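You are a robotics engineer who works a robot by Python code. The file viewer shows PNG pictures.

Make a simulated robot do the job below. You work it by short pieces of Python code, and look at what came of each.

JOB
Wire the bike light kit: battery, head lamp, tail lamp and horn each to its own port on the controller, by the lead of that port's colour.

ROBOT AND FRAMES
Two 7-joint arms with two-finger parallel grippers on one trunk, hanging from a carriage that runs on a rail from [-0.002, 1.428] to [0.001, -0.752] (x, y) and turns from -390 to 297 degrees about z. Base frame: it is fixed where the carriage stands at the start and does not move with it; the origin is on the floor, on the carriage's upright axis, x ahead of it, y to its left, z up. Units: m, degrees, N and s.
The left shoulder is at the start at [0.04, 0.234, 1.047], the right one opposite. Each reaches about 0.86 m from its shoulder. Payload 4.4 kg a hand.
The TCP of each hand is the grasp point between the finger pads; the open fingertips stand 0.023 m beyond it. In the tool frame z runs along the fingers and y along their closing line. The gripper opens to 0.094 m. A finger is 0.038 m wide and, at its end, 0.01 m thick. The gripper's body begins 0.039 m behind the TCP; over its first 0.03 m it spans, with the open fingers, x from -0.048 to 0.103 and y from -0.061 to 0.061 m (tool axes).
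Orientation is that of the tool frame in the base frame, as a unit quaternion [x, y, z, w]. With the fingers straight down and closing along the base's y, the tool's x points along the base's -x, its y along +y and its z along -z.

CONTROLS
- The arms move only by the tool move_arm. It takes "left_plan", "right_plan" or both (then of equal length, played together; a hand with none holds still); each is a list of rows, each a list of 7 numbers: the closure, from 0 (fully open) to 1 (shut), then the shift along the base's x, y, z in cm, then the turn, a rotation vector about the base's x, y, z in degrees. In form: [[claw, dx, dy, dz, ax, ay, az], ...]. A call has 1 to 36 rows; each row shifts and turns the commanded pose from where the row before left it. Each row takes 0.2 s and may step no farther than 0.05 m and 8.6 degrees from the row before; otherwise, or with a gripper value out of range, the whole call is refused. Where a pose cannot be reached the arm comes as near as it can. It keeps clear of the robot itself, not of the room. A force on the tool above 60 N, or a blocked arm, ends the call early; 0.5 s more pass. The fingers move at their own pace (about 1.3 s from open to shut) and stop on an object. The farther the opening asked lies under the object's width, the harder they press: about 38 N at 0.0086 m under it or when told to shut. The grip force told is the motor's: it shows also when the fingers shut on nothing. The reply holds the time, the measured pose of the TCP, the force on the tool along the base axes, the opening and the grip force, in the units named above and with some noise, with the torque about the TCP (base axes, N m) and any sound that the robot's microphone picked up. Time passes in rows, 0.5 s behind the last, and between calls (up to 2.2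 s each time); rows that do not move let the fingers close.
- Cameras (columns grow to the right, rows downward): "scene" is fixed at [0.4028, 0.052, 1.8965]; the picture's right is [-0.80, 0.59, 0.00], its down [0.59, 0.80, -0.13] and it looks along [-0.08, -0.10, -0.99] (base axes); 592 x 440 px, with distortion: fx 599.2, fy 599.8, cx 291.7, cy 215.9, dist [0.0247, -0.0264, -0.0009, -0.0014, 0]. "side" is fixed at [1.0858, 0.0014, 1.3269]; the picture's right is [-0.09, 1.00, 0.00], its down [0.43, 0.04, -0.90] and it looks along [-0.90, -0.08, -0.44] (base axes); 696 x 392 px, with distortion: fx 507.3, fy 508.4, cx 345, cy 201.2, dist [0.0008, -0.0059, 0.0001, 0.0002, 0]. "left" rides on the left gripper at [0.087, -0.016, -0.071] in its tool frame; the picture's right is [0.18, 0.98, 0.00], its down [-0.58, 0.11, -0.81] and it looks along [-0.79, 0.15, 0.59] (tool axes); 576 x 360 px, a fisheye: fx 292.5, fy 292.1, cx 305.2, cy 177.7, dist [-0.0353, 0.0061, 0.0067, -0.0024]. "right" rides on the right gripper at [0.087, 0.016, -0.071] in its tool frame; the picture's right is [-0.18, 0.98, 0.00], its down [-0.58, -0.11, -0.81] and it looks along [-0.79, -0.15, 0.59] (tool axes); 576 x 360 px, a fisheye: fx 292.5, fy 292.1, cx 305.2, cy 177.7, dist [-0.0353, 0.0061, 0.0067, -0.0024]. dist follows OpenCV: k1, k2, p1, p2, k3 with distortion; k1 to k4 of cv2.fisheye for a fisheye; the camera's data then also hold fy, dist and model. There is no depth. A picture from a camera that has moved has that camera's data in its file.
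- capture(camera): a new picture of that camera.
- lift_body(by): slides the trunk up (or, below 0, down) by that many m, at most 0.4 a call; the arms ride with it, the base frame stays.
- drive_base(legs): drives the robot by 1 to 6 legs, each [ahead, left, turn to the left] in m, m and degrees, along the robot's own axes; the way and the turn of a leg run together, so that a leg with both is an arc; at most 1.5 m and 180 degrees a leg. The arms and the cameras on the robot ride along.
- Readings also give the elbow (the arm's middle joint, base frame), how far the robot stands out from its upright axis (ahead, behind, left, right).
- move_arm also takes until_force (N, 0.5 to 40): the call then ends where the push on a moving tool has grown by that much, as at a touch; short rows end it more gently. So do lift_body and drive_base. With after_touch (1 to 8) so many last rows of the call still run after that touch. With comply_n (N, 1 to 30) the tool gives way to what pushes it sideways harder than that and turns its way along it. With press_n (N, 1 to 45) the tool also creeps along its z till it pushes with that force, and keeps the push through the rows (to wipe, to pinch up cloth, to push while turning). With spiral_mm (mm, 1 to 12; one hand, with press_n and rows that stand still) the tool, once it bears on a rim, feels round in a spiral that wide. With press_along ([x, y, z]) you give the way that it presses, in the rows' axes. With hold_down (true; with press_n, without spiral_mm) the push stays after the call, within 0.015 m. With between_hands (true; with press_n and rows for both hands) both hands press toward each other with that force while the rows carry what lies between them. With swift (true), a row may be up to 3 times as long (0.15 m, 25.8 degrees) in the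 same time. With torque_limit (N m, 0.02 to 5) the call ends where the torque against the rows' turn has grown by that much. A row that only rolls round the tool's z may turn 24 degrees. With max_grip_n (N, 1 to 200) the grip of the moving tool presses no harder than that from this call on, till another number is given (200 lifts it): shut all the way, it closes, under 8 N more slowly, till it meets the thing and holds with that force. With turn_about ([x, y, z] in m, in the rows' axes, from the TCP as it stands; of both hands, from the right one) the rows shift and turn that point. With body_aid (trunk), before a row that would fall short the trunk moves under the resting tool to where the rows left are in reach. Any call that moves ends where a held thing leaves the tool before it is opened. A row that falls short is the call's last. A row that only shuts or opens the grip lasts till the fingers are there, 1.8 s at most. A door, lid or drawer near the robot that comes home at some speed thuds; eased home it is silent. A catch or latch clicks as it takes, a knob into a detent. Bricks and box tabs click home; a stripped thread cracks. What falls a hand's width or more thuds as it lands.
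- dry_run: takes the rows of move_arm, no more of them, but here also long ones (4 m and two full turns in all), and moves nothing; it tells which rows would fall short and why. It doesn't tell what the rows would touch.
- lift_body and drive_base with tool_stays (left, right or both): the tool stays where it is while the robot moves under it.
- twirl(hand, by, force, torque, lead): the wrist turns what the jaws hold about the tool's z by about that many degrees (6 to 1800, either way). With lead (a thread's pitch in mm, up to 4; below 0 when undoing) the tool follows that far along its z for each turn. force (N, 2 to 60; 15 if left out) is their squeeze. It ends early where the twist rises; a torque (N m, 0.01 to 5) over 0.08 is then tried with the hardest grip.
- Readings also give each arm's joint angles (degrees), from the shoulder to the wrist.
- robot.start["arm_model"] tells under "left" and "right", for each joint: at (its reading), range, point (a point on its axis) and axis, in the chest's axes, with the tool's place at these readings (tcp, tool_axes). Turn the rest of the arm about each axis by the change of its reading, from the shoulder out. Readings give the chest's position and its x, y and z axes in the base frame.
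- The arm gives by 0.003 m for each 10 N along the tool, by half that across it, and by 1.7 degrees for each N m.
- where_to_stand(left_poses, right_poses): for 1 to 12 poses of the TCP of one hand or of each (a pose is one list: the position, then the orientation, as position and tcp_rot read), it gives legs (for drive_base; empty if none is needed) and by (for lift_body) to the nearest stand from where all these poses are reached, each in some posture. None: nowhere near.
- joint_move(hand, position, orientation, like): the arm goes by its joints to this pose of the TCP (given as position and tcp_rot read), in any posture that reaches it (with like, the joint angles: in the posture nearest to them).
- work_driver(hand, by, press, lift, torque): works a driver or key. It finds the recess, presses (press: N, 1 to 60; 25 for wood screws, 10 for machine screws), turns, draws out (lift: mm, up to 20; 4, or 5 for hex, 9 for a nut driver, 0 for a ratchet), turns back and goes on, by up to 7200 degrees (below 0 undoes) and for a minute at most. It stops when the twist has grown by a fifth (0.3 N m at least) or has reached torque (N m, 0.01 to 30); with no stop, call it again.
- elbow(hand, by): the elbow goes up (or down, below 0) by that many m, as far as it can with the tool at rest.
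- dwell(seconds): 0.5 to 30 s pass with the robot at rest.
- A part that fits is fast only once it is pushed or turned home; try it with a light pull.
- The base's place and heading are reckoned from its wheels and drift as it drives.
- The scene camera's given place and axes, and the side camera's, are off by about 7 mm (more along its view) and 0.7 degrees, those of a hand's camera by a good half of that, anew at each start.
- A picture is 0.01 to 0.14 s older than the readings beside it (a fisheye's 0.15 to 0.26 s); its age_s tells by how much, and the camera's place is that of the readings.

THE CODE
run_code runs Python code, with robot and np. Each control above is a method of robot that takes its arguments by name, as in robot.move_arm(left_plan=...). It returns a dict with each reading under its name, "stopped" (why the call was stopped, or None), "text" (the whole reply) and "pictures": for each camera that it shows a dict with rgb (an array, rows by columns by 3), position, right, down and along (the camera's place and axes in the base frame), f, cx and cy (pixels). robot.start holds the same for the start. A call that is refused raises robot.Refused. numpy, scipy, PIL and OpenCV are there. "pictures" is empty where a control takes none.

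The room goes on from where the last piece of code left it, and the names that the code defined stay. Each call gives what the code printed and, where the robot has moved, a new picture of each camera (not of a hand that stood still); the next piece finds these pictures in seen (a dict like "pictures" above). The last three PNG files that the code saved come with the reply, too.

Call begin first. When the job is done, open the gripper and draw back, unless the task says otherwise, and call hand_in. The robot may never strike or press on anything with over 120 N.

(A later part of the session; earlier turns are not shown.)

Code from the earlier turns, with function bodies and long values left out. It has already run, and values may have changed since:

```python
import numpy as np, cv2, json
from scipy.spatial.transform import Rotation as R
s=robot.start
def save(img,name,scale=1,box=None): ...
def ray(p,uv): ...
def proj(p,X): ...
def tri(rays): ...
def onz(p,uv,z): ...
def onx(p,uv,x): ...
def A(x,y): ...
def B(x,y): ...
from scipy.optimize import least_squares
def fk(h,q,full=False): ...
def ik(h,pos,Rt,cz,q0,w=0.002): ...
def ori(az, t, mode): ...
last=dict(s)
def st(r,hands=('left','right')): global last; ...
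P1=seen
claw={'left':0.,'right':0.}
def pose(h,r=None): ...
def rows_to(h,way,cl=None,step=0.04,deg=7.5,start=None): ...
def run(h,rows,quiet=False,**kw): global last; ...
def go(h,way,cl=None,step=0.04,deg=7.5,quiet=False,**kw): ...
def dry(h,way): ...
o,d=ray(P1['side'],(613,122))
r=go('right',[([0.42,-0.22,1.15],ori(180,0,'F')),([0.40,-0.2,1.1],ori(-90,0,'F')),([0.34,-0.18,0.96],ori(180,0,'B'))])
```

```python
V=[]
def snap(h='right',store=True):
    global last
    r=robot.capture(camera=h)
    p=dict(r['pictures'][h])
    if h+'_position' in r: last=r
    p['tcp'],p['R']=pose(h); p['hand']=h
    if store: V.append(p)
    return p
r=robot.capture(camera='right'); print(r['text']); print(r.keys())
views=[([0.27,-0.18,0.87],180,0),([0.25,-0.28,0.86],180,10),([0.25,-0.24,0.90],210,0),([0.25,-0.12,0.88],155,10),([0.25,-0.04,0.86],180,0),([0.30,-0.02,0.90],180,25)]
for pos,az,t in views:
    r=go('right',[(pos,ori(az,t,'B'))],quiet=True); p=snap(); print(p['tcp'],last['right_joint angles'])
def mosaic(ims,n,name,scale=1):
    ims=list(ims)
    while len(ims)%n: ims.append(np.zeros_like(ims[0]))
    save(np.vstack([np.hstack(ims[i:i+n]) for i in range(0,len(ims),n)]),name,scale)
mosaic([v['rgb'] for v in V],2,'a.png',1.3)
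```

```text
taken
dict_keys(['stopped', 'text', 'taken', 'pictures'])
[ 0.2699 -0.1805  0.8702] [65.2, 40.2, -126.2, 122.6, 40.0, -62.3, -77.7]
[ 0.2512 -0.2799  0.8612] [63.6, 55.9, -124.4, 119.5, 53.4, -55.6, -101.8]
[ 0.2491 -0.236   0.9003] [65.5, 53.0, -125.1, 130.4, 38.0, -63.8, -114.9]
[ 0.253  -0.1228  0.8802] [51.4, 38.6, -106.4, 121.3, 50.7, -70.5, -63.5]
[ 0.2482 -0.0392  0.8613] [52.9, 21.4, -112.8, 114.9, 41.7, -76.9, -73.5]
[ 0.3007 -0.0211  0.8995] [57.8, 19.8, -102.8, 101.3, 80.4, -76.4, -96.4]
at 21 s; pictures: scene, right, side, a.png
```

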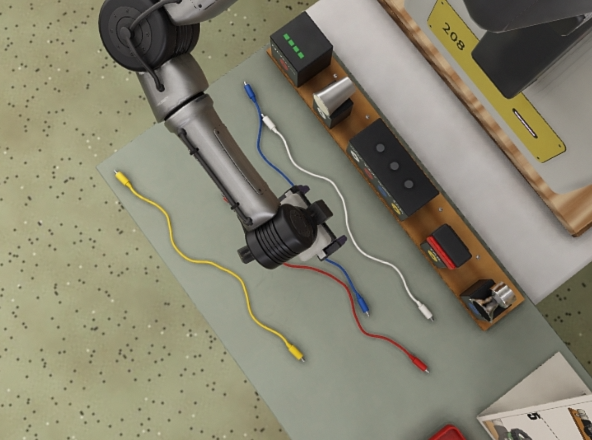

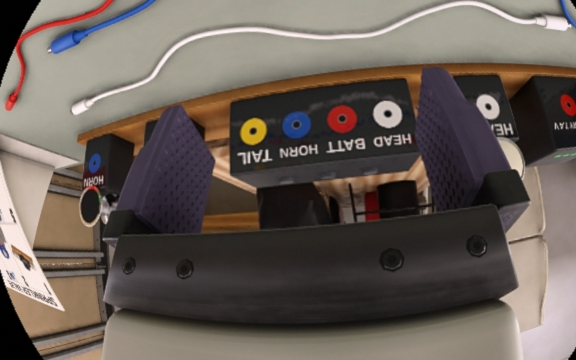

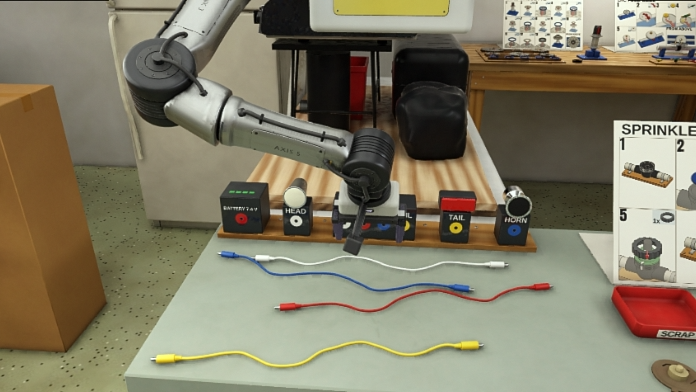

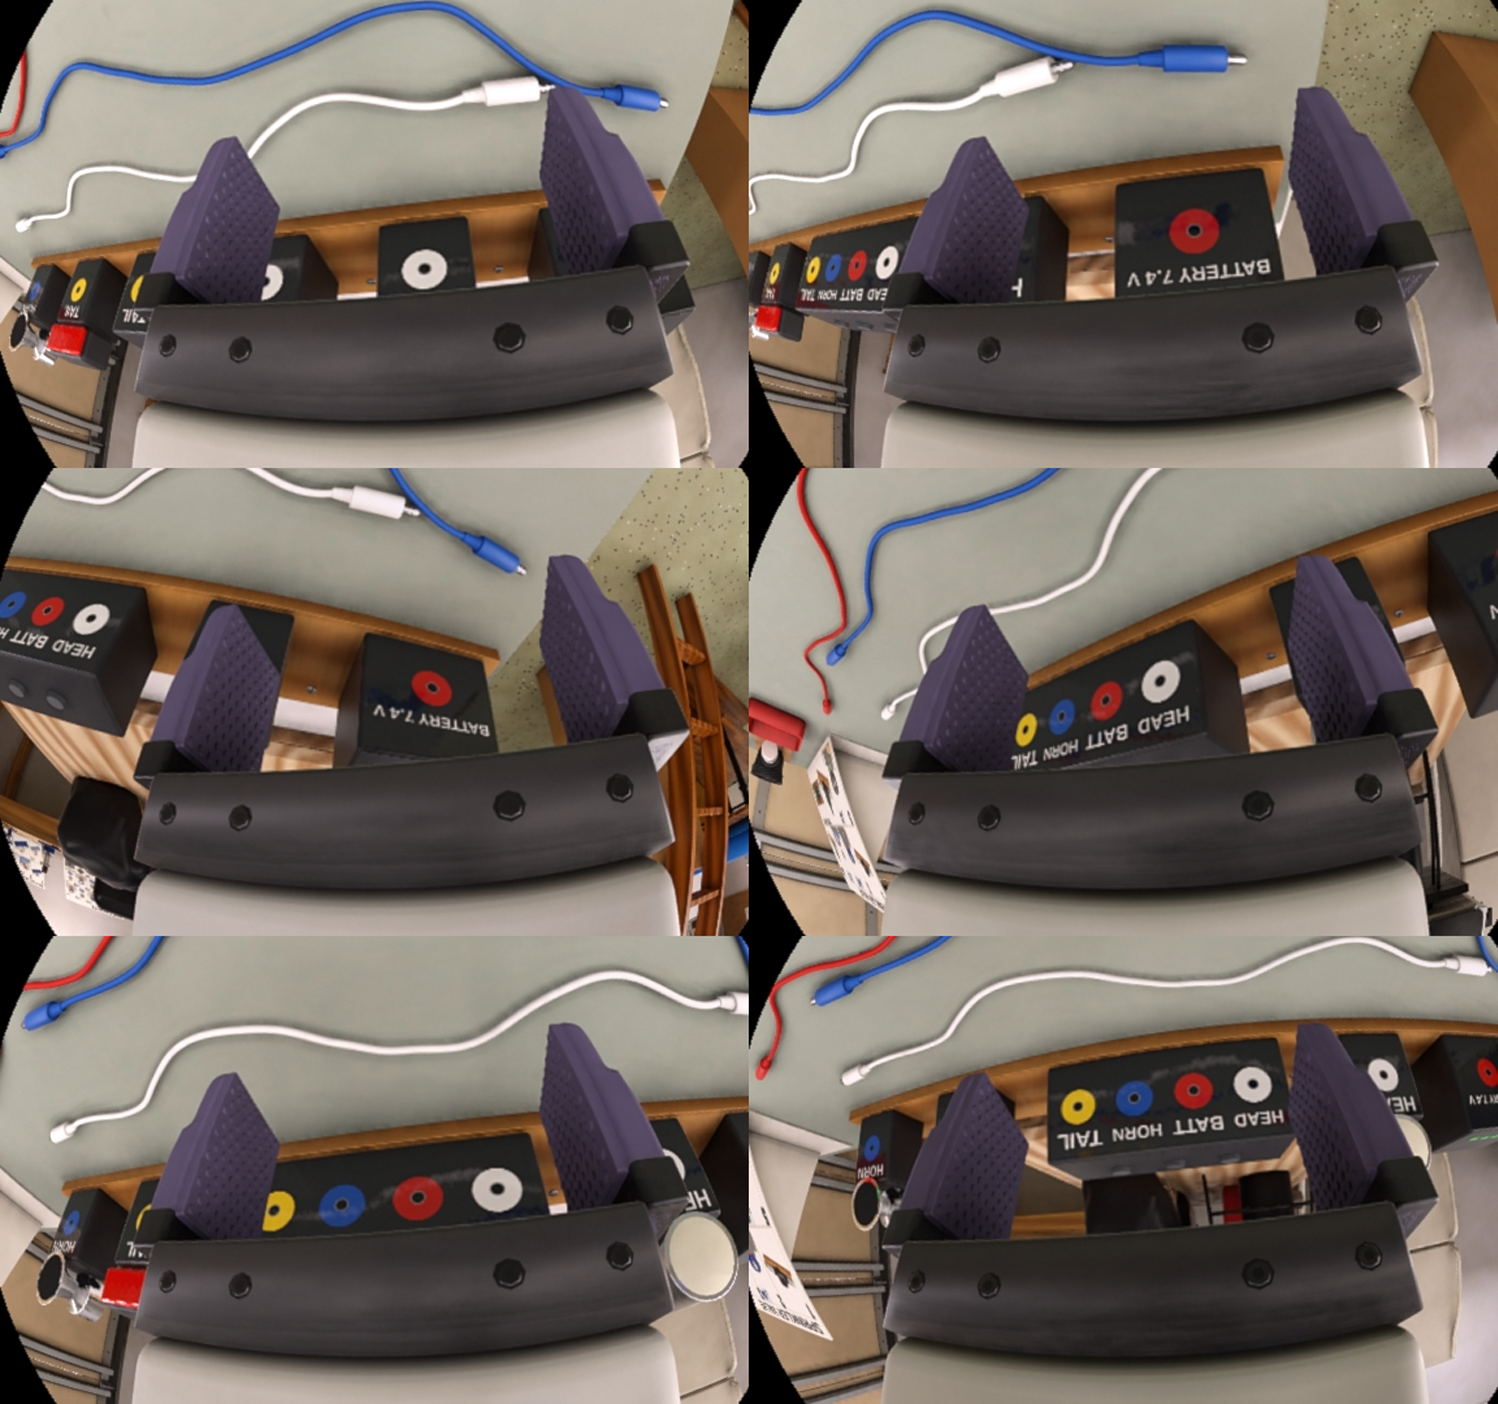

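```python
views=[([0.24,0.03,0.87],180,15),([0.24,0.07,0.89],215,15),([0.24,0.14,0.86],180,12),([0.25,0.19,0.90],150,15),([0.25,0.25,0.86],180,12),([0.26,0.2,0.92],180,25),([0.25,0.10,0.93],120,15),([0.25,-0.03,0.93],115,15),([0.25,-0.31,0.93],115,15),([0.23,-0.185,0.86],180,15),([0.25,-0.09,0.92],225,15)]
dry('right',[(pos,ori(az,t,'B')) for pos,az,t in views])
n0=len(V)
for pos,az,t in views:
    r=go('right',[(pos,ori(az,t,'B'))],quiet=True); p=snap(); print(p['tcp'],last['right_joint angles'],last['chest position'])
mosaic([v['rgb'] for v in V[n0:n0+6]],2,'a.png',1.3)
mosaic([v['rgb'] for v in V[n0+6:]],2,'b.png',1.3)
```

```text
right hand would fall short: row 9 (row 9: the arm would meet the robot's body; short by 0.006 m and 2.0 degrees; another posture of the arm reaches the last pose; with body_aid the robot looks for a place from which the rows are in reach)
[0.2398 0.0316 0.8687] [52.9, 11.4, -108.2, 104.1, 62.7, -74.9, -80.0] [-0.0003, -0.001, 1.3454]
[0.2405 0.0684 0.8894] [59.1, 0.6, -112.4, 99.6, 69.3, -80.3, -108.1] [-0.0005, -0.0013, 1.3454]
[0.2394 0.1408 0.8616] [50.8, -5.2, -107.6, 87.7, 62.6, -75.7, -79.5] [-0.0002, -0.0003, 1.3482]
[0.2473 0.189  0.8992] [47.9, -7.4, -98.5, 86.6, 60.4, -77.1, -52.8] [-0.0003, -0.0003, 1.3482]
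  >> right hand out of reach, approached as far as the arm can: row 5 (row 5: the arm would meet the robot's body; short by 0.004 m and 2.0 degrees)
[0.2506 0.2466 0.8608] [47.7, -21.7, -104.4, 63.1, 65.6, -75.6, -87.2] [-0.0003, -0.0005, 1.3482]
[0.2586 0.2003 0.9221] [51.8, -12.5, -97.0, 76.3, 78.2, -82.8, -89.4] [-0.0004, -0.0004, 1.3485]
[0.2515 0.0992 0.9313] [45.9, 9.0, -94.1, 109.3, 50.5, -79.9, -19.9] [-0.0002, -0.0003, 1.3483]
[ 0.2491 -0.0296  0.9297] [45.0, 30.1, -94.5, 124.7, 47.7, -76.6, -20.1] [-0.0003, -0.0002, 1.3483]
[ 0.2515 -0.3097  0.9307] [46.0, 75.2, -95.4, 128.2, 62.0, -53.3, -57.7] [-0.0003, -0.0003, 1.3482]
[ 0.2282 -0.183   0.8563] [50.2, 45.0, -109.0, 119.8, 54.5, -69.5, -95.8] [0.0006, -0.0014, 1.3457]
[ 0.2501 -0.0917  0.9198] [62.1, 25.3, -112.5, 121.6, 62.5, -84.4, -120.7] [0.0005, -0.0016, 1.3457]
at 38 s; pictures: scene, right, side, a.png, b.png
```

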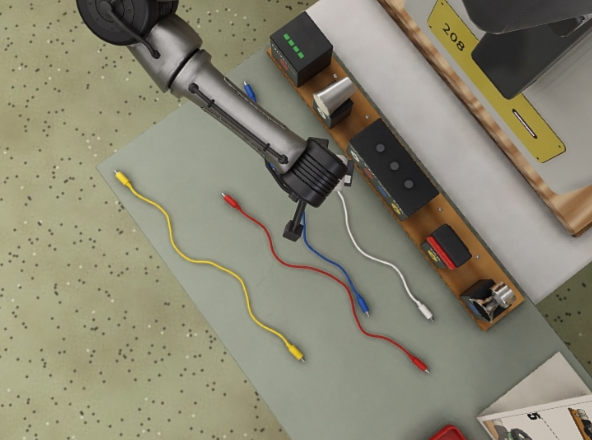

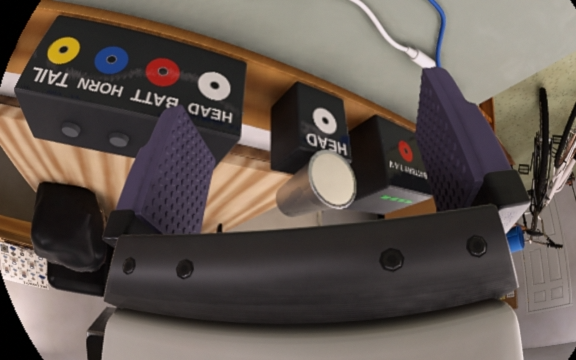

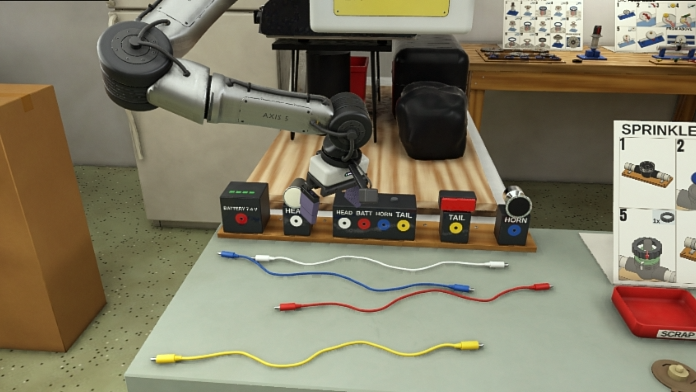

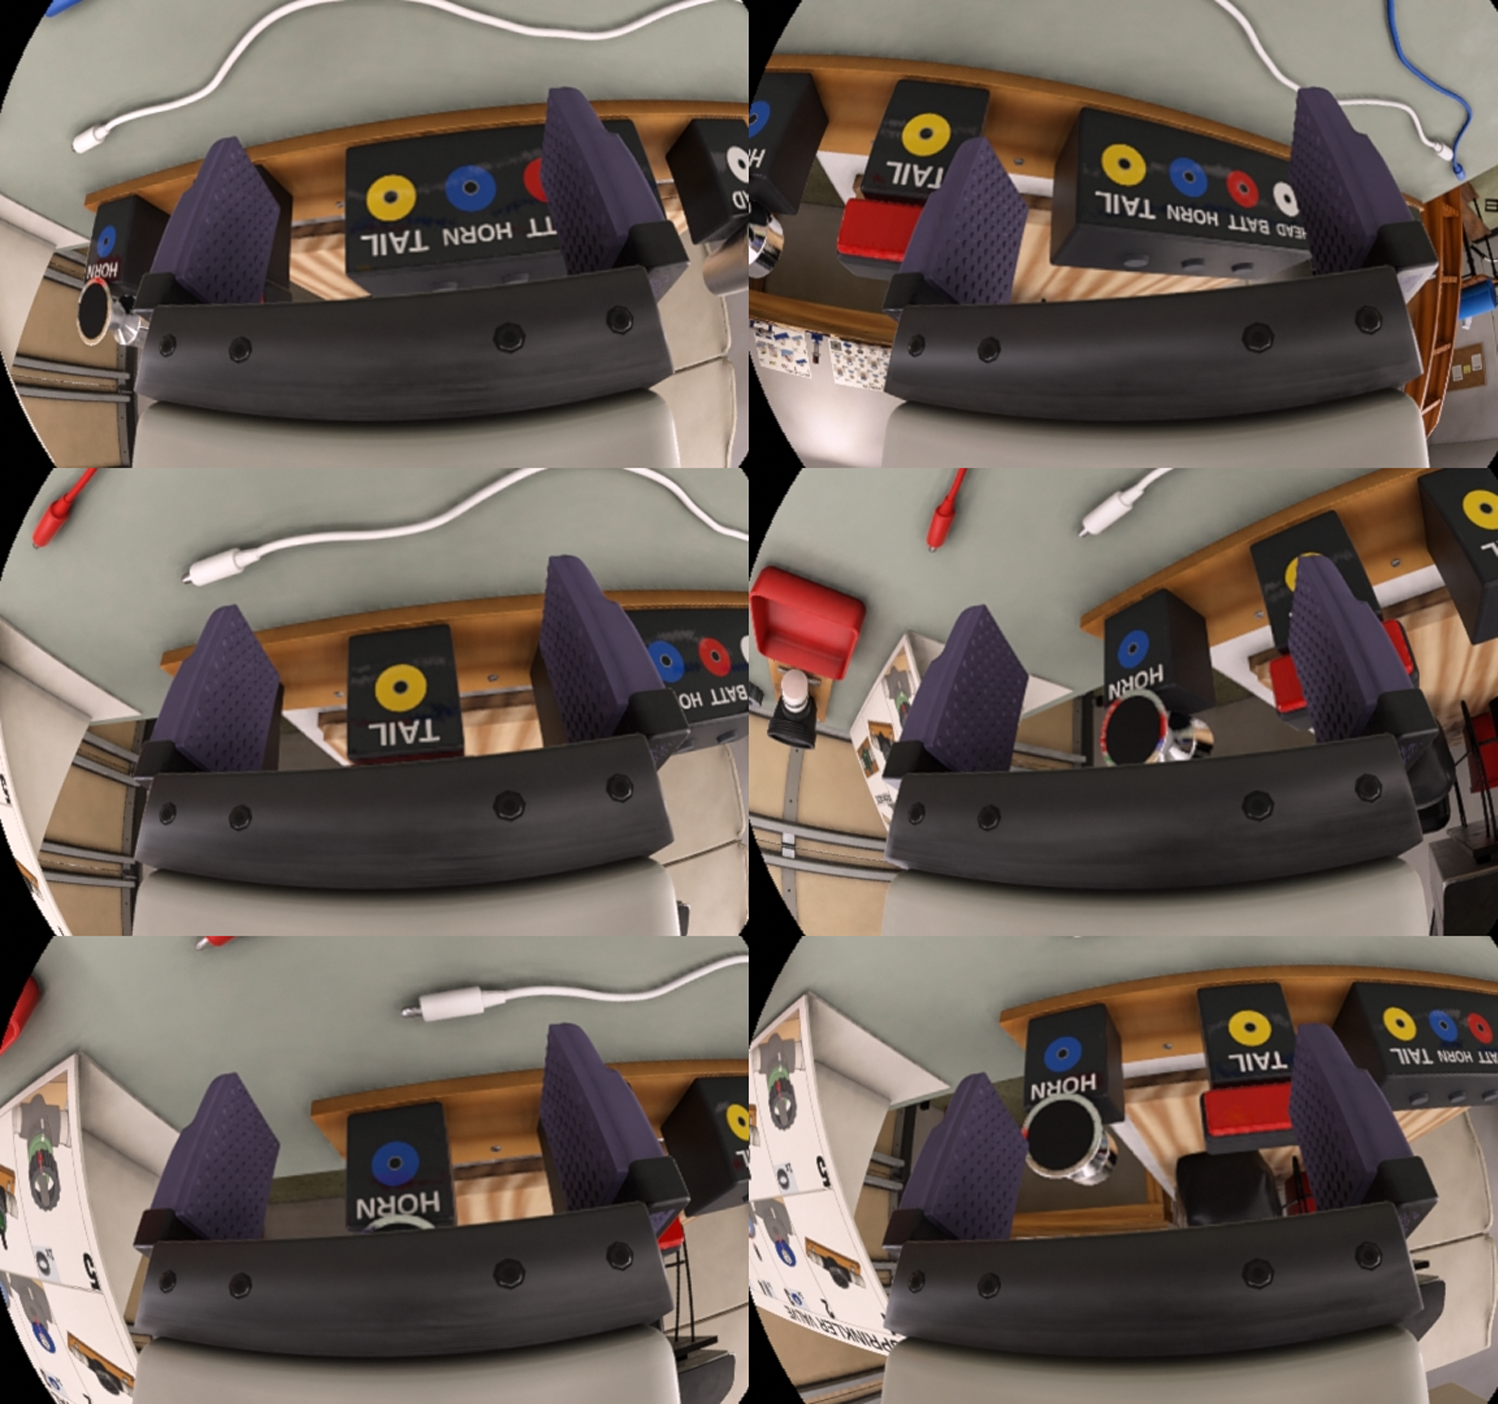

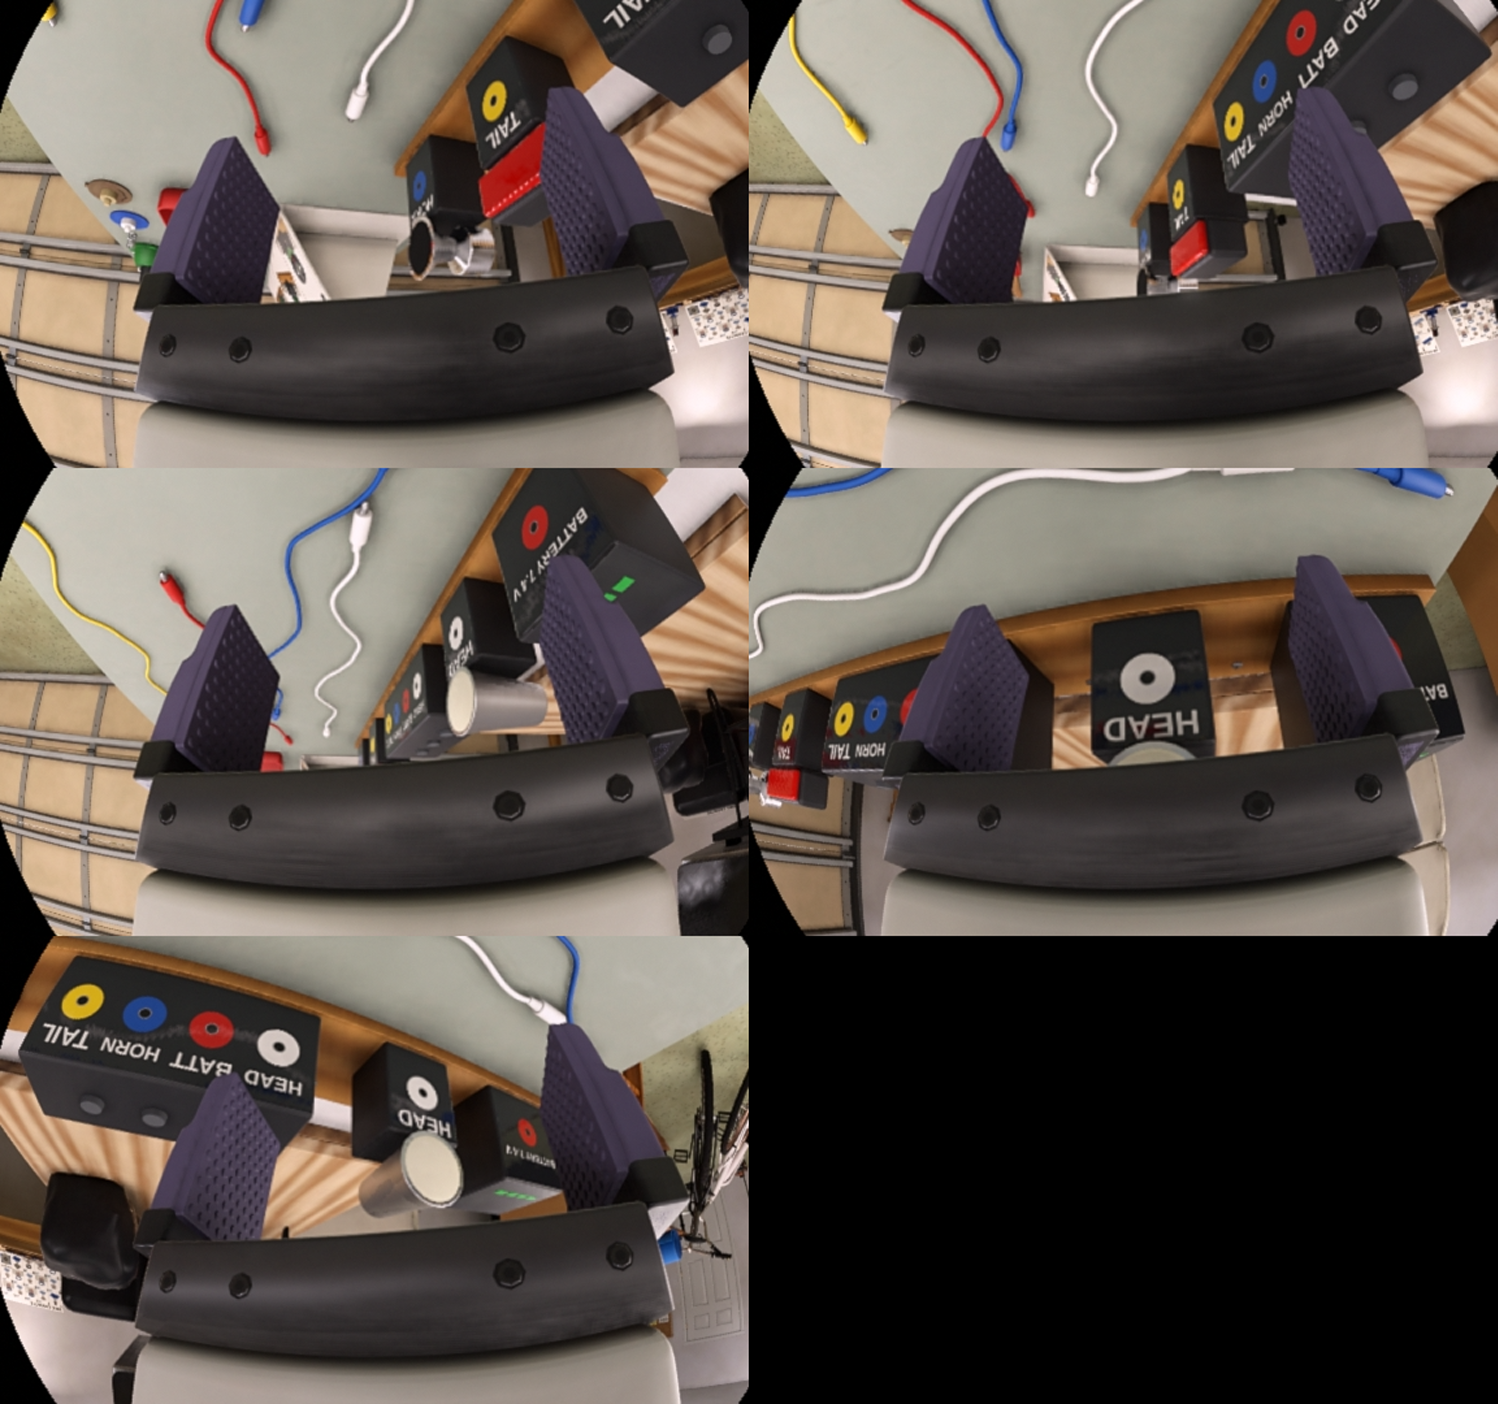

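```python
def camM(p): return np.stack([p['right'],p['down'],p['along']],1).astype(float)
def mount(VV):
    t=np.array([v['R'].T@(np.array(v['position'])-v['tcp']) for v in VV]); Rs=R.from_matrix([v['R'].T@camM(v) for v in VV])
    return t,Rs
t_,Rs_=mount(V); print(t_.mean(0),t_.std(0),np.degrees((Rs_*Rs_.mean().inv()).as_rotvec()).std(0)); print(Rs_.mean().as_matrix())
SOCK={'batt':([0.166,-0.299,0.828],'red'),'head':([0.164,-0.185,0.828],'white'),'chead':([0.163,-0.083,0.828],'white'),'cbatt':([0.163,-0.042,0.828],'red'),'chorn':([0.162,-0.0015,0.828],'blue'),'ctail':([0.161,0.039,0.828],'yellow'),'tail':([0.160,0.145,0.827],'yellow'),'horn':([0.160,0.262,0.827],'blue')}
def cmask(im,c):
    f=im.astype(float);r,g,b=f[...,0],f[...,1],f[...,2]
    if c=='red': return (r-np.maximum(g,b))
    if c=='blue': return (b-r)
    if c=='yellow': return (np.minimum(r,g)-b)
    if c=='white': return np.minimum(np.minimum(r,g),b)-50
def rect(p,c,u,v,half,res):
    hu,hv=(half,half) if np.isscalar(half) else half
    a=np.arange(-hu,hu+1e-9,res);b=np.arange(-hv,hv+1e-9,res)
    U,W=np.meshgrid(a,b);X=np.array(c)+U[...,None]*np.array(u)+W[...,None]*np.array(v)
    uv=proj(p,X.reshape(-1,3)).reshape(*U.shape,2).astype(np.float32)
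    return cv2.remap(p['rgb'],uv[...,0],uv[...,1],cv2.INTER_CUBIC),X
def ring(p,c,col):
    im,X=rect(p,c,(0,1,0),(0,0,-1),0.028,0.00025)
    m=cmask(im,col); hi=np.percentile(m,92)
    if hi<35: return None
    bw=(m>hi*0.5).astype(np.uint8)
    cs,_=cv2.findContours(bw,cv2.RETR_EXTERNAL,cv2.CHAIN_APPROX_NONE)
    best=None
    for k in cs:
        k=k.reshape(-1,2).astype(float)
        if len(k)<150: continue
        Aa=np.c_[2*k,np.ones(len(k))];sol=np.linalg.lstsq(Aa,(k**2).sum(1),rcond=None)[0];rad=np.sqrt(sol[2]+sol[0]**2+sol[1]**2)
        res=np.std(np.linalg.norm(k-sol[:2],axis=1))
        if res<2.2 and 42<rad<62 and (best is None or res<best[2]): best=(sol[:2],rad,res)
    if best is None: return None
    cc=X[0,0]+best[0][0]*0.00025*np.array([0,1,0])+best[0][1]*0.00025*np.array([0,0,-1])
    return proj(p,cc),best[1]*0.00025,best[2]
obs=[]
for i,v in enumerate(V):
    for k,(c,col) in SOCK.items():
        o=ring(v,c,col)
        if o is not None: obs.append((i,k,o[0],o[1]))
print(len(obs),{k:sum(o[1]==k for o in obs) for k in SOCK})
CAL={'right':np.zeros(6),'left':np.zeros(6)}
def cor(p,x=None):
    x=CAL[p['hand']] if x is None else x
    M=camM(p);U,_,Vt=np.linalg.svd(M);M=U@Vt;q=dict(p)
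    q['position']=np.array(p['position'])+M@x[:3];M2=M@R.from_rotvec(x[3:6]).as_matrix()
    q['right'],q['down'],q['along']=M2.T
    return q
keys=list(SOCK)
def res(x):
    C=[cor(v,x[:6]) for v in V];S=x[6:].reshape(-1,3)
    return np.concatenate([proj(C[i],S[keys.index(k)])-uv for i,k,uv,_ in obs])
x0=np.r_[np.zeros(6),np.concatenate([SOCK[k][0] for k in keys])]
sol=least_squares(res,x0,loss='soft_l1',f_scale=0.5,x_scale=0.001)
print('rms0',res(x0).std(),'rms',sol.fun.std(),sol.x[:3],np.degrees(sol.x[3:6]))
for k,S in zip(keys,sol.x[6:].reshape(-1,3)): print(k,S)
print('sd',np.sqrt(np.diag(np.linalg.inv(sol.jac.T@sol.jac)))[:12]*sol.fun.std())
```

```text
[ 0.0851  0.0166 -0.0715] [0.0009 0.0014 0.0009] [0.0661 0.0814 0.0517]
[[-0.184  -0.5818 -0.7922]
 [ 0.9829 -0.1084 -0.1487]
 [ 0.0007 -0.8061  0.5918]]
45 {'batt': 5, 'head': 5, 'chead': 5, 'cbatt': 8, 'chorn': 8, 'ctail': 6, 'tail': 4, 'horn': 4}
rms0 4.775601113433333 rms 1.4111734098952025 [0.0051 0.0181 0.0024] [-0.5468 -0.2988 -0.4562]
batt [ 0.163  -0.2937  0.8485]
head [ 0.1634 -0.1782  0.8488]
chead [ 0.1637 -0.0776  0.8497]
cbatt [ 0.1627 -0.0376  0.8495]
chorn [0.1633 0.0023 0.85  ]
ctail [0.1638 0.042  0.8503]
tail [0.1639 0.1465 0.85  ]
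horn [0.1657 0.2599 0.8521]
sd [0.002  0.0054 0.0022 0.0102 0.0079 0.0052 0.0022 0.0017 0.0062 0.0018 0.0022 0.0059]
at 38 s; pictures: none, as the robot has not moved
```

```python
ps=[];uvs=[]
for i in range(10):
    p=snap(store=False); o=ring(p,[0.163,-0.042,0.83],'red'); ps.append(p['position']); uvs.append(o[0])
print(np.array(ps));print(np.array(uvs))
tp=[]
for i in range(6):
    r=robot.dwell(seconds=0.5); last=r; tp.append(r['right_position']+r['right_tcp_rot']+r['chest position'])
print(np.array(tp))
save(V[4]['rgb'],'a.png',6,(95,90,245,260)); save(V[0]['rgb'],'b.png',6,(395,55,545,235))
```

```text
[[ 0.3325 -0.0299  0.9685]
 [ 0.3325 -0.0299  0.9685]
 [ 0.3325 -0.0299  0.9685]
 [ 0.3325 -0.0299  0.9685]
 [ 0.3325 -0.0299  0.9685]
 [ 0.3325 -0.0299  0.9685]
 [ 0.3325 -0.0299  0.9685]
 [ 0.3325 -0.0299  0.9685]
 [ 0.3325 -0.0299  0.9685]
 [ 0.3325 -0.0299  0.9685]]
[[162.3135  71.2124]
 [162.3262  71.2214]
 [162.3187  71.2243]
 [162.3252  71.218 ]
 [162.3199  71.2231]
 [162.3243  71.2176]
 [162.3175  71.219 ]
 [162.3213  71.2177]
 [162.3147  71.2248]
 [162.3266  71.225 ]]
[[ 0.2503 -0.0915  0.92    0.917   0.378  -0.119   0.049   0.0006 -0.0015  1.3457]
 [ 0.2504 -0.0915  0.92    0.917   0.378  -0.119   0.049   0.0006 -0.0015  1.3457]
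 [ 0.2503 -0.0915  0.92    0.917   0.378  -0.119   0.049   0.0006 -0.0015  1.3457]
 [ 0.2503 -0.0915  0.92    0.917   0.378  -0.119   0.049   0.0006 -0.0015  1.3457]
 [ 0.2503 -0.0915  0.92    0.917   0.378  -0.119   0.049   0.0006 -0.0015  1.3457]
 [ 0.2503 -0.0915  0.92    0.917   0.378  -0.119   0.049   0.0006 -0.0015  1.3457]]
at 41 s; pictures: scene, side, a.png, b.png
```

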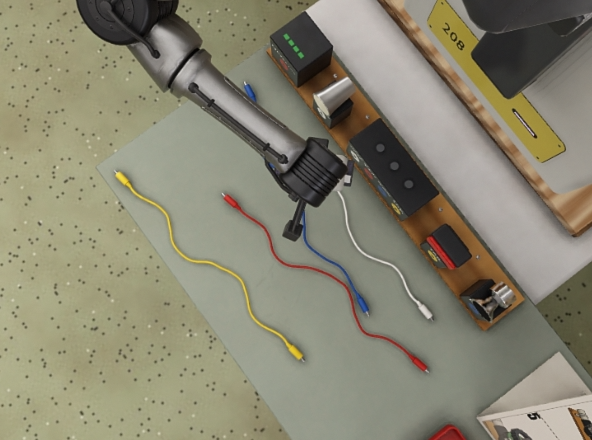

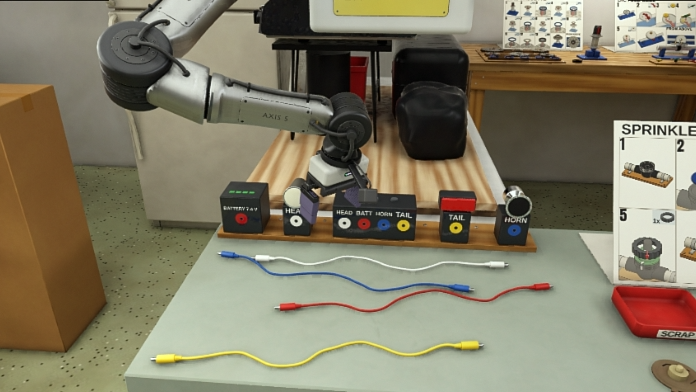

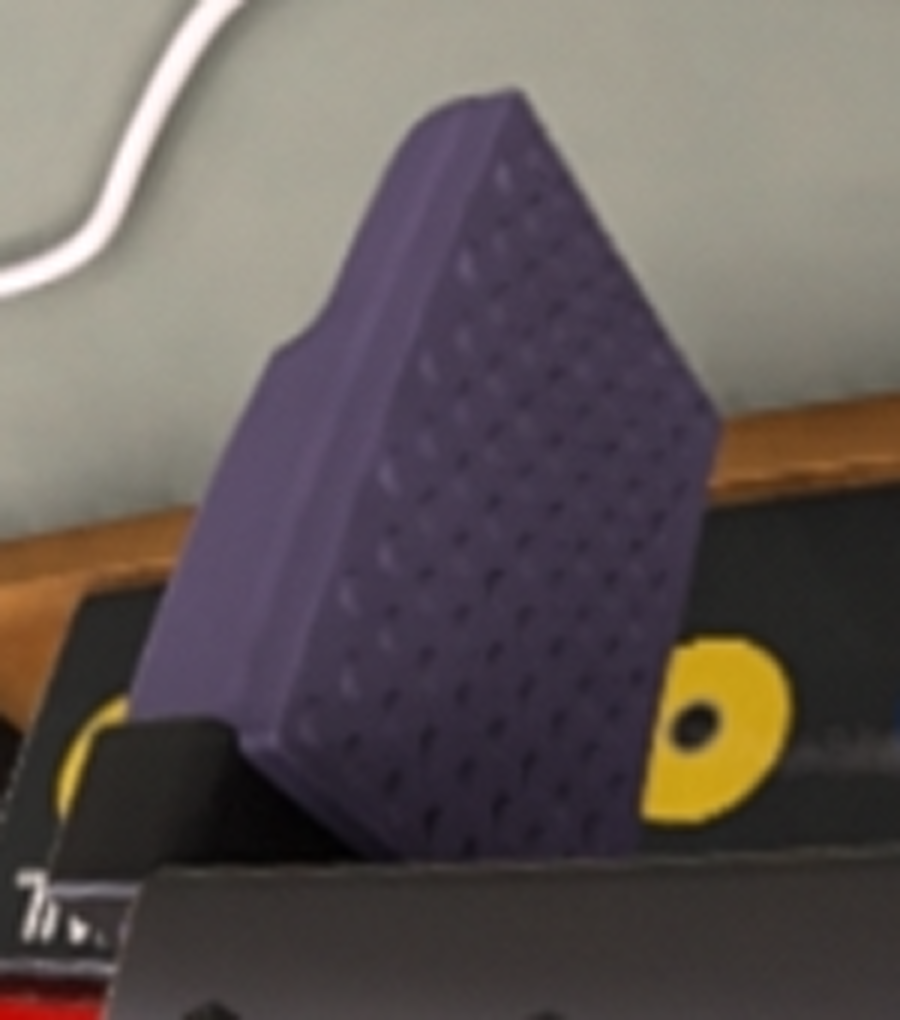

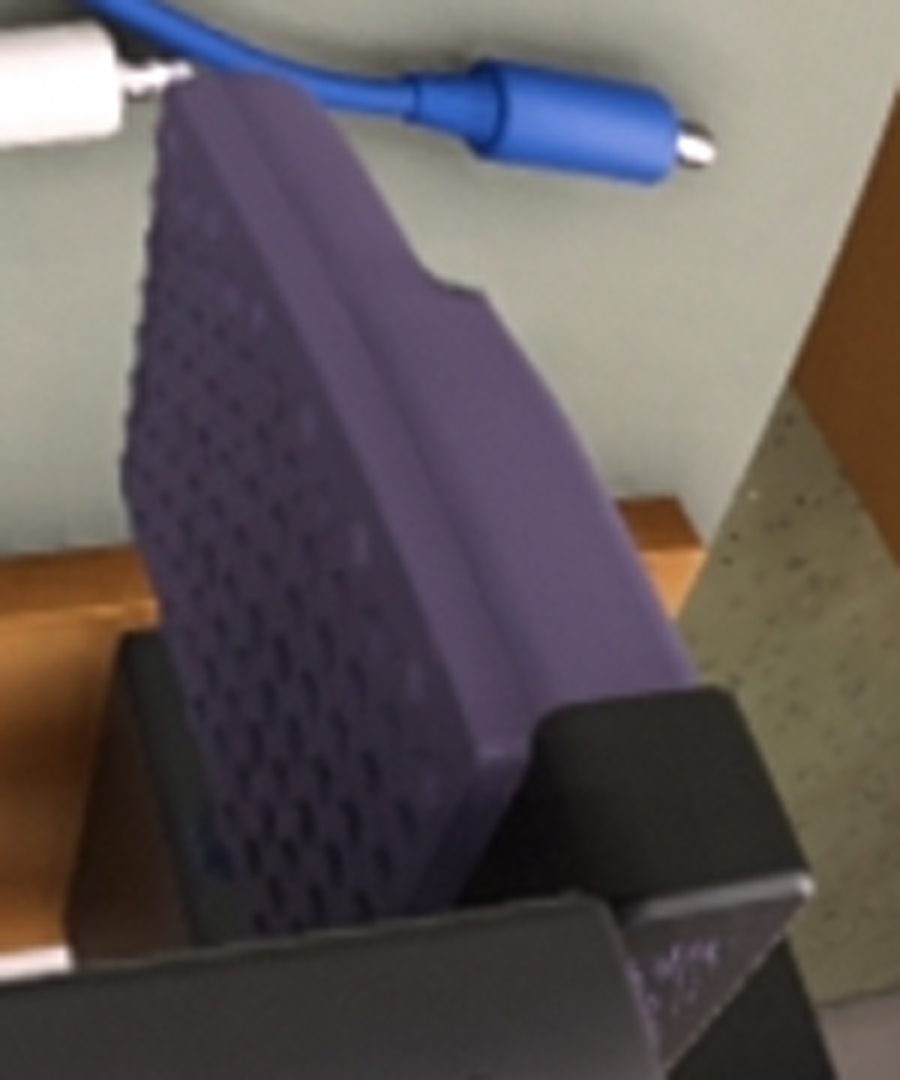

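```python
def snap(h='right',store=True,wait=1.0):
    global last
    last=robot.dwell(seconds=wait)
    r=robot.capture(camera=h)
    p=dict(r['pictures'][h]); p['tcp'],p['R']=pose(h); p['hand']=h; p['w']=last[h+'_width']
    if store: V.append(p)
    return p
Vold=V; V=[]
def rx(a): return R.from_euler('x',a,degrees=True).as_matrix()
views=[([0.25,-0.09,0.92],225,15,0),([0.23,-0.185,0.86],180,15,0),([0.25,-0.24,0.90],205,5,0),([0.24,-0.29,0.86],180,12,0),([0.26,-0.25,0.92],140,15,0),([0.27,-0.15,0.90],180,15,25),([0.27,-0.06,0.90],180,15,-25),([0.25,-0.12,0.88],155,10,0),([0.24,-0.04,0.86],180,5,0),([0.30,-0.02,0.88],180,35,0),([0.27,-0.02,0.97],180,-15,0),([0.24,0.02,0.86],180,15,0),([0.24,0.07,0.89],215,15,0),([0.24,0.14,0.86],180,12,0),([0.27,0.13,0.90],180,15,20),([0.25,0.19,0.90],150,15,0),([0.26,0.225,0.87],180,15,0),([0.26,0.2,0.92],180,25,0),([0.25,0.10,0.93],130,15,0)]
way=[(pos,rx(ro)@ori(az,t,'B')) for pos,az,t,ro in views]
dry('right',way)
```

```text
Traceback (most recent call last):
  File "code11", line 13, in <module>
    dry('right',way)
    ~~~^^^^^^^^^^^^^
  File "code5", line 34, in dry
    r=robot.dry_run(**{h+'_plan':rows}); print(r['text'] if isinstance(r,dict) else r)
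Refused: the rows must be a list of 1 to 36 entries
at 41 s; pictures: none, as the robot has not moved
```

```python
def dry(h,way):
    rows=rows_to(h,way,step=0.1,deg=20)
    if len(rows)>36: rows=rows_to(h,way,step=0.5,deg=90)
    r=robot.dry_run(**{h+'_plan':rows}); print(r['text'] if isinstance(r,dict) else r); return r
dry('right',way[:9])
for w in way:
    r=go('right',[w],quiet=True); p=snap(); print(p['tcp'],last['right_joint angles'])
t_,Rs_=mount(V); print(t_.mean(0),t_.std(0),np.degrees((Rs_*Rs_.mean().inv()).as_rotvec()).std(0))
obs=[]
for i,v in enumerate(V):
    for k,(c,col) in SOCK.items():
        o=ring(v,c,col)
        if o is not None: obs.append((i,k,o[0],o[1]))
print(len(obs),{k:sum(o[1]==k for o in obs) for k in SOCK})
sol=least_squares(res,x0,loss='soft_l1',f_scale=0.5,x_scale=0.001)
print('rms0',res(x0).std(),'rms',sol.fun.std(),sol.x[:3],np.degrees(sol.x[3:6]))
for k,S in zip(keys,sol.x[6:].reshape(-1,3)): print(k,S)
print('sd',np.sqrt(np.diag(np.linalg.inv(sol.jac.T@sol.jac)))[:12]*sol.fun.std())
for o,e in zip(obs,sol.fun.reshape(-1,2)): print(o[0],o[1],np.round(e,2),end=' | ')
```

```text
every row is in reach
[ 0.2495 -0.0891  0.9207] [62.1, 25.2, -112.4, 121.5, 62.5, -84.4, -120.5]
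[ 0.2324 -0.1841  0.8611] [50.6, 45.2, -108.5, 120.0, 55.6, -70.1, -96.4]
[ 0.2492 -0.2416  0.8992] [58.7, 55.0, -115.2, 128.7, 44.9, -68.6, -117.7]
[ 0.2394 -0.2904  0.8605] [53.4, 60.1, -112.3, 120.0, 53.6, -60.9, -107.6]
[ 0.2577 -0.2503  0.9202] [52.7, 62.8, -101.6, 126.9, 62.1, -61.6, -71.9]
[ 0.2731 -0.1499  0.8983] [54.2, 50.0, -105.2, 118.9, 71.3, -47.8, -115.7]
[ 0.2714 -0.0592  0.8995] [59.4, 14.6, -110.4, 105.7, 72.2, -95.5, -76.3]
[ 0.247  -0.1208  0.8808] [52.0, 37.9, -107.5, 121.5, 50.7, -70.6, -62.6]
[ 0.2399 -0.0421  0.8605] [53.3, 21.8, -112.9, 114.2, 47.4, -74.6, -75.5]
[ 0.3017 -0.0176  0.8789] [55.8, 17.2, -102.8, 91.8, 90.4, -77.4, -105.2]
[ 0.269  -0.0206  0.972 ] [65.5, 16.2, -113.5, 129.4, 39.6, -91.1, -59.1]
[0.2429 0.0192 0.8593] [54.6, 12.0, -111.4, 103.5, 62.8, -71.8, -80.3]
[0.237  0.0719 0.8906] [60.5, -0.7, -114.4, 99.3, 70.8, -78.5, -107.2]
[0.2405 0.1397 0.8599] [52.0, -5.4, -108.8, 87.3, 64.1, -74.2, -79.7]
[0.27   0.1297 0.9004] [53.5, 5.7, -102.8, 97.5, 64.7, -59.8, -87.9]
[0.2493 0.1899 0.8981] [49.6, -7.8, -100.3, 86.2, 62.0, -75.1, -52.6]
[0.2597 0.2243 0.8706] [50.4, -18.1, -104.3, 67.7, 70.1, -76.0, -88.5]
[0.2602 0.1999 0.922 ] [53.5, -13.1, -98.7, 75.5, 80.6, -81.7, -89.7]
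[0.2523 0.1022 0.9291] [49.5, 8.0, -97.3, 107.7, 55.0, -77.5, -29.0]
[ 0.0851  0.016  -0.0714] [0.0009 0.001  0.0009] [0.0675 0.0651 0.0766]
58 {'batt': 6, 'head': 7, 'chead': 8, 'cbatt': 12, 'chorn': 9, 'ctail': 6, 'tail': 5, 'horn': 5}
rms0 4.0716241851141435 rms 0.7559909287218799 [0.0008 0.0008 0.0097] [-0.0925  0.3398 -0.0533]
batt [ 0.1631 -0.2926  0.8274]
head [ 0.1632 -0.1768  0.8278]
chead [ 0.1625 -0.0768  0.8281]
cbatt [ 0.1625 -0.0366  0.8281]
chorn [0.1626 0.0031 0.8284]
ctail [0.1623 0.0425 0.8279]
tail [0.1625 0.1486 0.8277]
horn [0.1634 0.2636 0.8284]
sd [0.0008 0.0011 0.0006 0.0033 0.0028 0.0018 0.0009 0.0006 0.0009 0.0006 0.0006 0.0008]
0 batt [-0.42 -0.26] | 0 head [ 0.1 -0.3] | 0 chead [0.61 0.31] | 0 cbatt [0.95 0.25] | 0 chorn [1.43 0.28] | 1 head [0.39 0.24] | 2 batt [0.43 0.07] | 3 batt [-0.44  0.55] | 4 batt [ 0.41 -0.08] | 4 head [-0.02  0.3 ] | 4 chead [0.44 0.65] | 4 cbatt [0.15 0.7 ] | 5 head [-0.   -0.98] | 5 chead [ 0.19 -0.44] | 5 cbatt [ 0.15 -0.48] | 5 chorn [ 0.18 -0.35] | 6 batt [ 0.15 -0.66] | 6 head [ 0.42 -0.88] | 6 chead [ 0.65 -0.57] | 6 cbatt [ 0.35 -0.6 ] | 7 chead [-0.63 -1.61] | 7 cbatt [-0.71 -1.5 ] | 7 chorn [-0.67 -1.32] | 8 chead [-0.06  0.07] | 8 cbatt [ 0.19 -0.05] | 8 chorn [0.52 0.17] | 9 head [-1.25  0.66] | 9 chead [-1.53  1.04] | 9 cbatt [-1.55  1.09] | 9 chorn [-1.21  1.25] | 9 ctail [-0.36  0.64] | 10 batt [-0.66 -0.25] | 10 chead [-0.71  0.32] | 10 cbatt [-0.79  0.37] | 10 chorn [-0.54  0.27] | 10 ctail [0.1  0.26] | 11 head [-0.3   0.02] | 11 chorn [0.27 0.89] | 11 ctail [1.48 0.47] | 12 cbatt [-1.43 -0.43] | 12 chorn [-1.23 -0.43] | 12 ctail [-0.68 -0.41] | 12 tail [-1.7  -1.13] | 13 cbatt [0.04 0.6 ] | 13 tail [-0.3   0.01] | 14 cbatt [0.16 1.54] | 14 tail [0.78 0.75] | 14 horn [0.04 0.45] | 15 horn [ 0.26 -0.09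] | 16 ctail [-0.16 -0.34] | 16 horn [-0.62 -0.05] | 17 cbatt [ 0.15 -1.06] | 17 chorn [ 0.57 -1.33] | 17 ctail [ 1.11 -1.26] | 17 tail [ 0.6  -1.91] | 17 horn [ 0.31 -1.82] | 18 tail [0.69 1.  ] | 18 horn [-0.15  1.16] |
at 87 s; pictures: scene, right, side
```

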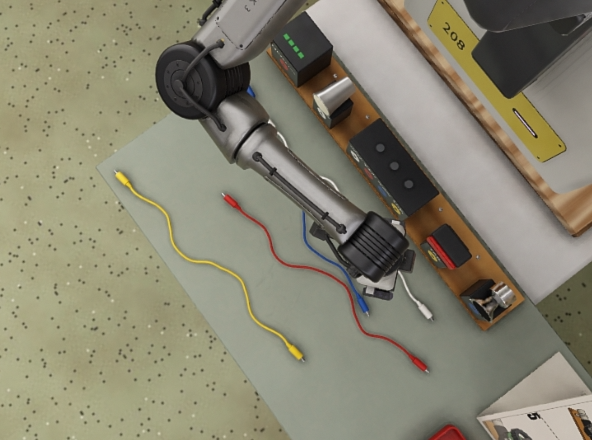

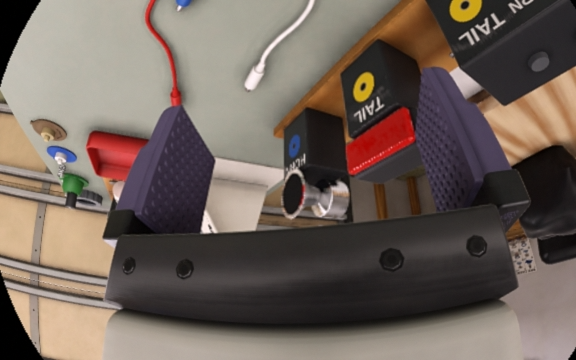

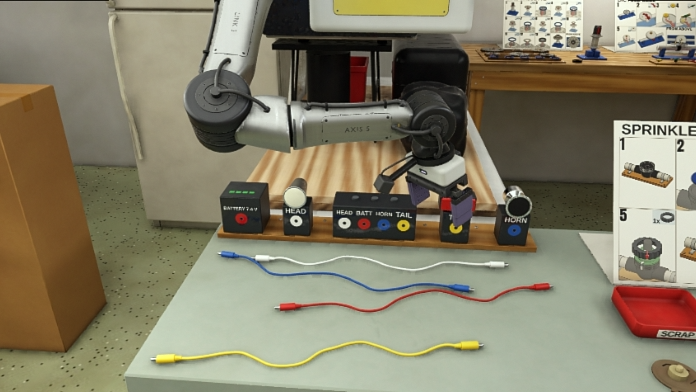

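```python
print(np.c_[t_*1000,np.degrees((Rs_*Rs_.mean().inv()).as_rotvec())].round(2))
MT0={'right':(np.array([0.087,0.016,-0.071]),Rs_.mean().as_matrix())}
def camtcp(p,x):
    t,M=MT0[p['hand']]; q=dict(p)
    q['position']=p['tcp']+p['R']@(t+x[:3]); M2=p['R']@M@R.from_rotvec(x[3:6]).as_matrix()
    q['right'],q['down'],q['along']=M2.T
    return q
def res2(x):
    C=[camtcp(v,x[:6]) for v in V];S=x[6:].reshape(-1,3)
    return np.concatenate([proj(C[i],S[keys.index(k)])-uv for i,k,uv,_ in obs])
sol2=least_squares(res2,x0,loss='soft_l1',f_scale=0.5,x_scale=0.001)
print('rms',sol2.fun.std(),sol2.x[:3],np.degrees(sol2.x[3:6]))
for k,S in zip(keys,sol2.x[6:].reshape(-1,3)): print(k,S)
def toolcam(x,h='right'):
    p=dict(V[0]);p['tcp']=np.zeros(3);p['R']=np.eye(3);p['hand']=h;return camtcp(p,x)
def Z(x,y,x0,y0,s): return np.array([x0+(x+.5)/s-.5,y0+(y+.5)/s-.5])
fo=[Z(520,88,95,90,6),Z(722,425,95,90,6),Z(167,85,395,55,6),Z(122,485,395,55,6)]
fp=np.array([[0.019,-0.047,0.023],[-0.019,-0.047,0.023],[0.019,0.047,0.023],[-0.019,0.047,0.023]])
print(np.array(fo)); print(proj(toolcam(np.zeros(6)),fp)); print(proj(toolcam(sol2.x[:6]),fp))
print('cam-based mount',t_.mean(0)+Rs_.mean().as_matrix()@sol.x[:3])
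```

```text
[[ 86.31  15.7  -73.05   0.     0.03   0.14]
 [ 85.87  16.92 -71.18   0.15   0.06  -0.06]
 [ 85.69  15.59 -71.75   0.03  -0.03  -0.01]
 [ 84.89  16.43 -70.16   0.06   0.01   0.04]
 [ 86.91  15.22 -72.07  -0.02   0.    -0.08]
 [ 84.84  15.77 -72.43   0.05   0.04   0.11]
 [ 83.5   15.93 -71.51  -0.13  -0.03  -0.09]
 [ 84.5   16.71 -72.95   0.05  -0.12  -0.04]
 [ 84.89  16.18 -72.21   0.01   0.06  -0.03]
 [ 84.78  17.87 -70.19  -0.02  -0.01  -0.06]
 [ 85.01  15.96 -72.05  -0.12  -0.08   0.01]
 [ 84.92  15.12 -70.2   -0.07   0.09  -0.05]
 [ 83.81  16.07 -71.03  -0.05  -0.15   0.01]
 [ 84.08  15.42 -70.76  -0.02   0.09   0.04]
 [ 84.88  14.53 -70.09   0.07   0.02   0.02]
 [ 84.99  15.94 -71.29  -0.06   0.07   0.12]
 [ 84.75  15.75 -72.03  -0.02  -0.03  -0.03]
 [ 84.66  14.01 -71.41   0.02  -0.04   0.11]
 [ 86.71  18.04 -70.92   0.06   0.01  -0.15]]
rms 0.6476831229994044 [-0.008   0.0005  0.0064] [-0.3862 -0.0318 -0.0448]
batt [ 0.1633 -0.2923  0.8257]
head [ 0.1639 -0.1762  0.8265]
chead [ 0.1639 -0.0764  0.8261]
cbatt [ 0.1644 -0.0364  0.8265]
chorn [0.1644 0.0036 0.8268]
ctail [0.1644 0.0438 0.8268]
tail [0.1674 0.1479 0.8285]
horn [0.1659 0.2625 0.8281]
[[181.25   104.25  ]
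 [214.9167 160.4167]
 [422.4167  68.75  ]
 [414.9167 135.4167]]
[[192.6914 110.688 ]
 [224.3133 163.621 ]
 [413.6052  77.7556]
 [407.8699 141.5798]]
[[179.8101 105.2034]
 [215.2857 161.8804]
 [418.5734  68.3599]
 [411.6573 138.2781]]
cam-based mount [ 0.0767  0.0152 -0.0663]
at 87 s; pictures: none, as the robot has not moved
```

```python
def res3(x):
    xx=np.r_[x[:6],x[8:]]
    f=fp.copy(); f[:,1]=np.sign(f[:,1])*x[6]; f[:,0]=np.sign(f[:,0])*x[7]
    S=x[8:].reshape(-1,3)
    Af=np.c_[np.ones(8),S[:,1]]
    lin=S[:,0]-Af@np.linalg.lstsq(Af,S[:,0],rcond=None)[0]
    return np.r_[res2(xx),(proj(toolcam(x[:6]),f)-np.array(fo)).ravel(),(x[6]-0.047)*700,(x[7]-0.019)*1000,lin*1500,(S[:,2]-S[:,2].mean())*1500]
s3=least_squares(res3,np.r_[sol2.x[:6],0.047,0.019,sol2.x[6:]],loss='soft_l1',f_scale=0.7,x_scale=0.001)
print(s3.fun.std(),s3.x[:3],np.degrees(s3.x[3:6]),s3.x[6:8]); print(s3.fun[-26:-16])
CAL['right']=s3.x[:6]; SP={k:S for k,S in zip(keys,s3.x[8:].reshape(-1,3))}
for k in SP: print(k,SP[k])
def cam(p): return camtcp(p,CAL[p['hand']])
print('ring r',np.mean([o[3] for o in obs]))
# rectified views of the faces, seen from different places
ims=[]
for k,idx in(('head',[0,4,6]),('horn',[15,17,18]),('tail',[12,17,18])):
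    for i in idx:
        im,X=rect(cam(V[i]),SP[k]+[0,0,0.03],(0,1,0),(0,0,-1),(0.04,0.06),0.0003); ims.append(im)
        print(k,i,cam(V[i])['position']-SP[k])
mosaic(ims,3,'a.png',1.2)
ims=[]
for v in(Vold[1],V[3],Vold[10],V[16]):
    c=(0.24,-0.309,0.785) if v['tcp'][1]<0 else (0.2253,0.2211,0.785)
    im,X=rect(cam(v),c,(0,1,0),(1,0,0),(0.05,0.025),0.00015); ims.append(im)
mosaic(ims,2,'b.png')
```

```text
0.6638974228043181 [-0.0083 -0.0008  0.0059] [-0.3259  0.1453 -0.0313] [0.0477 0.0184]
[-0.4287  0.7436 -0.0131 -0.3017 -0.3009 -0.3302 -0.2325  0.5983  0.4551 -0.6285]
batt [ 0.1638 -0.2916  0.8267]
head [ 0.1639 -0.1758  0.827 ]
chead [ 0.164  -0.0759  0.8268]
cbatt [ 0.1643 -0.036   0.827 ]
chorn [0.1642 0.004  0.8272]
ctail [0.1643 0.0442 0.8272]
tail [0.1647 0.1488 0.8275]
horn [0.1647 0.2638 0.8275]
ring r 0.013272323724687538
head 0 [0.162  0.1412 0.1365]
head 4 [ 0.1551 -0.1459  0.1355]
head 6 [0.2001 0.1205 0.1177]
horn 15 [ 0.1575 -0.1335  0.1127]
horn 17 [ 0.1942 -0.0788  0.1203]
horn 18 [ 0.1357 -0.2426  0.1436]
tail 12 [ 0.1571 -0.0362  0.1055]
tail 17 [0.1942 0.0362 0.1204]
tail 18 [ 0.1357 -0.1277  0.1437]
at 87 s; pictures: a.png, b.png
```

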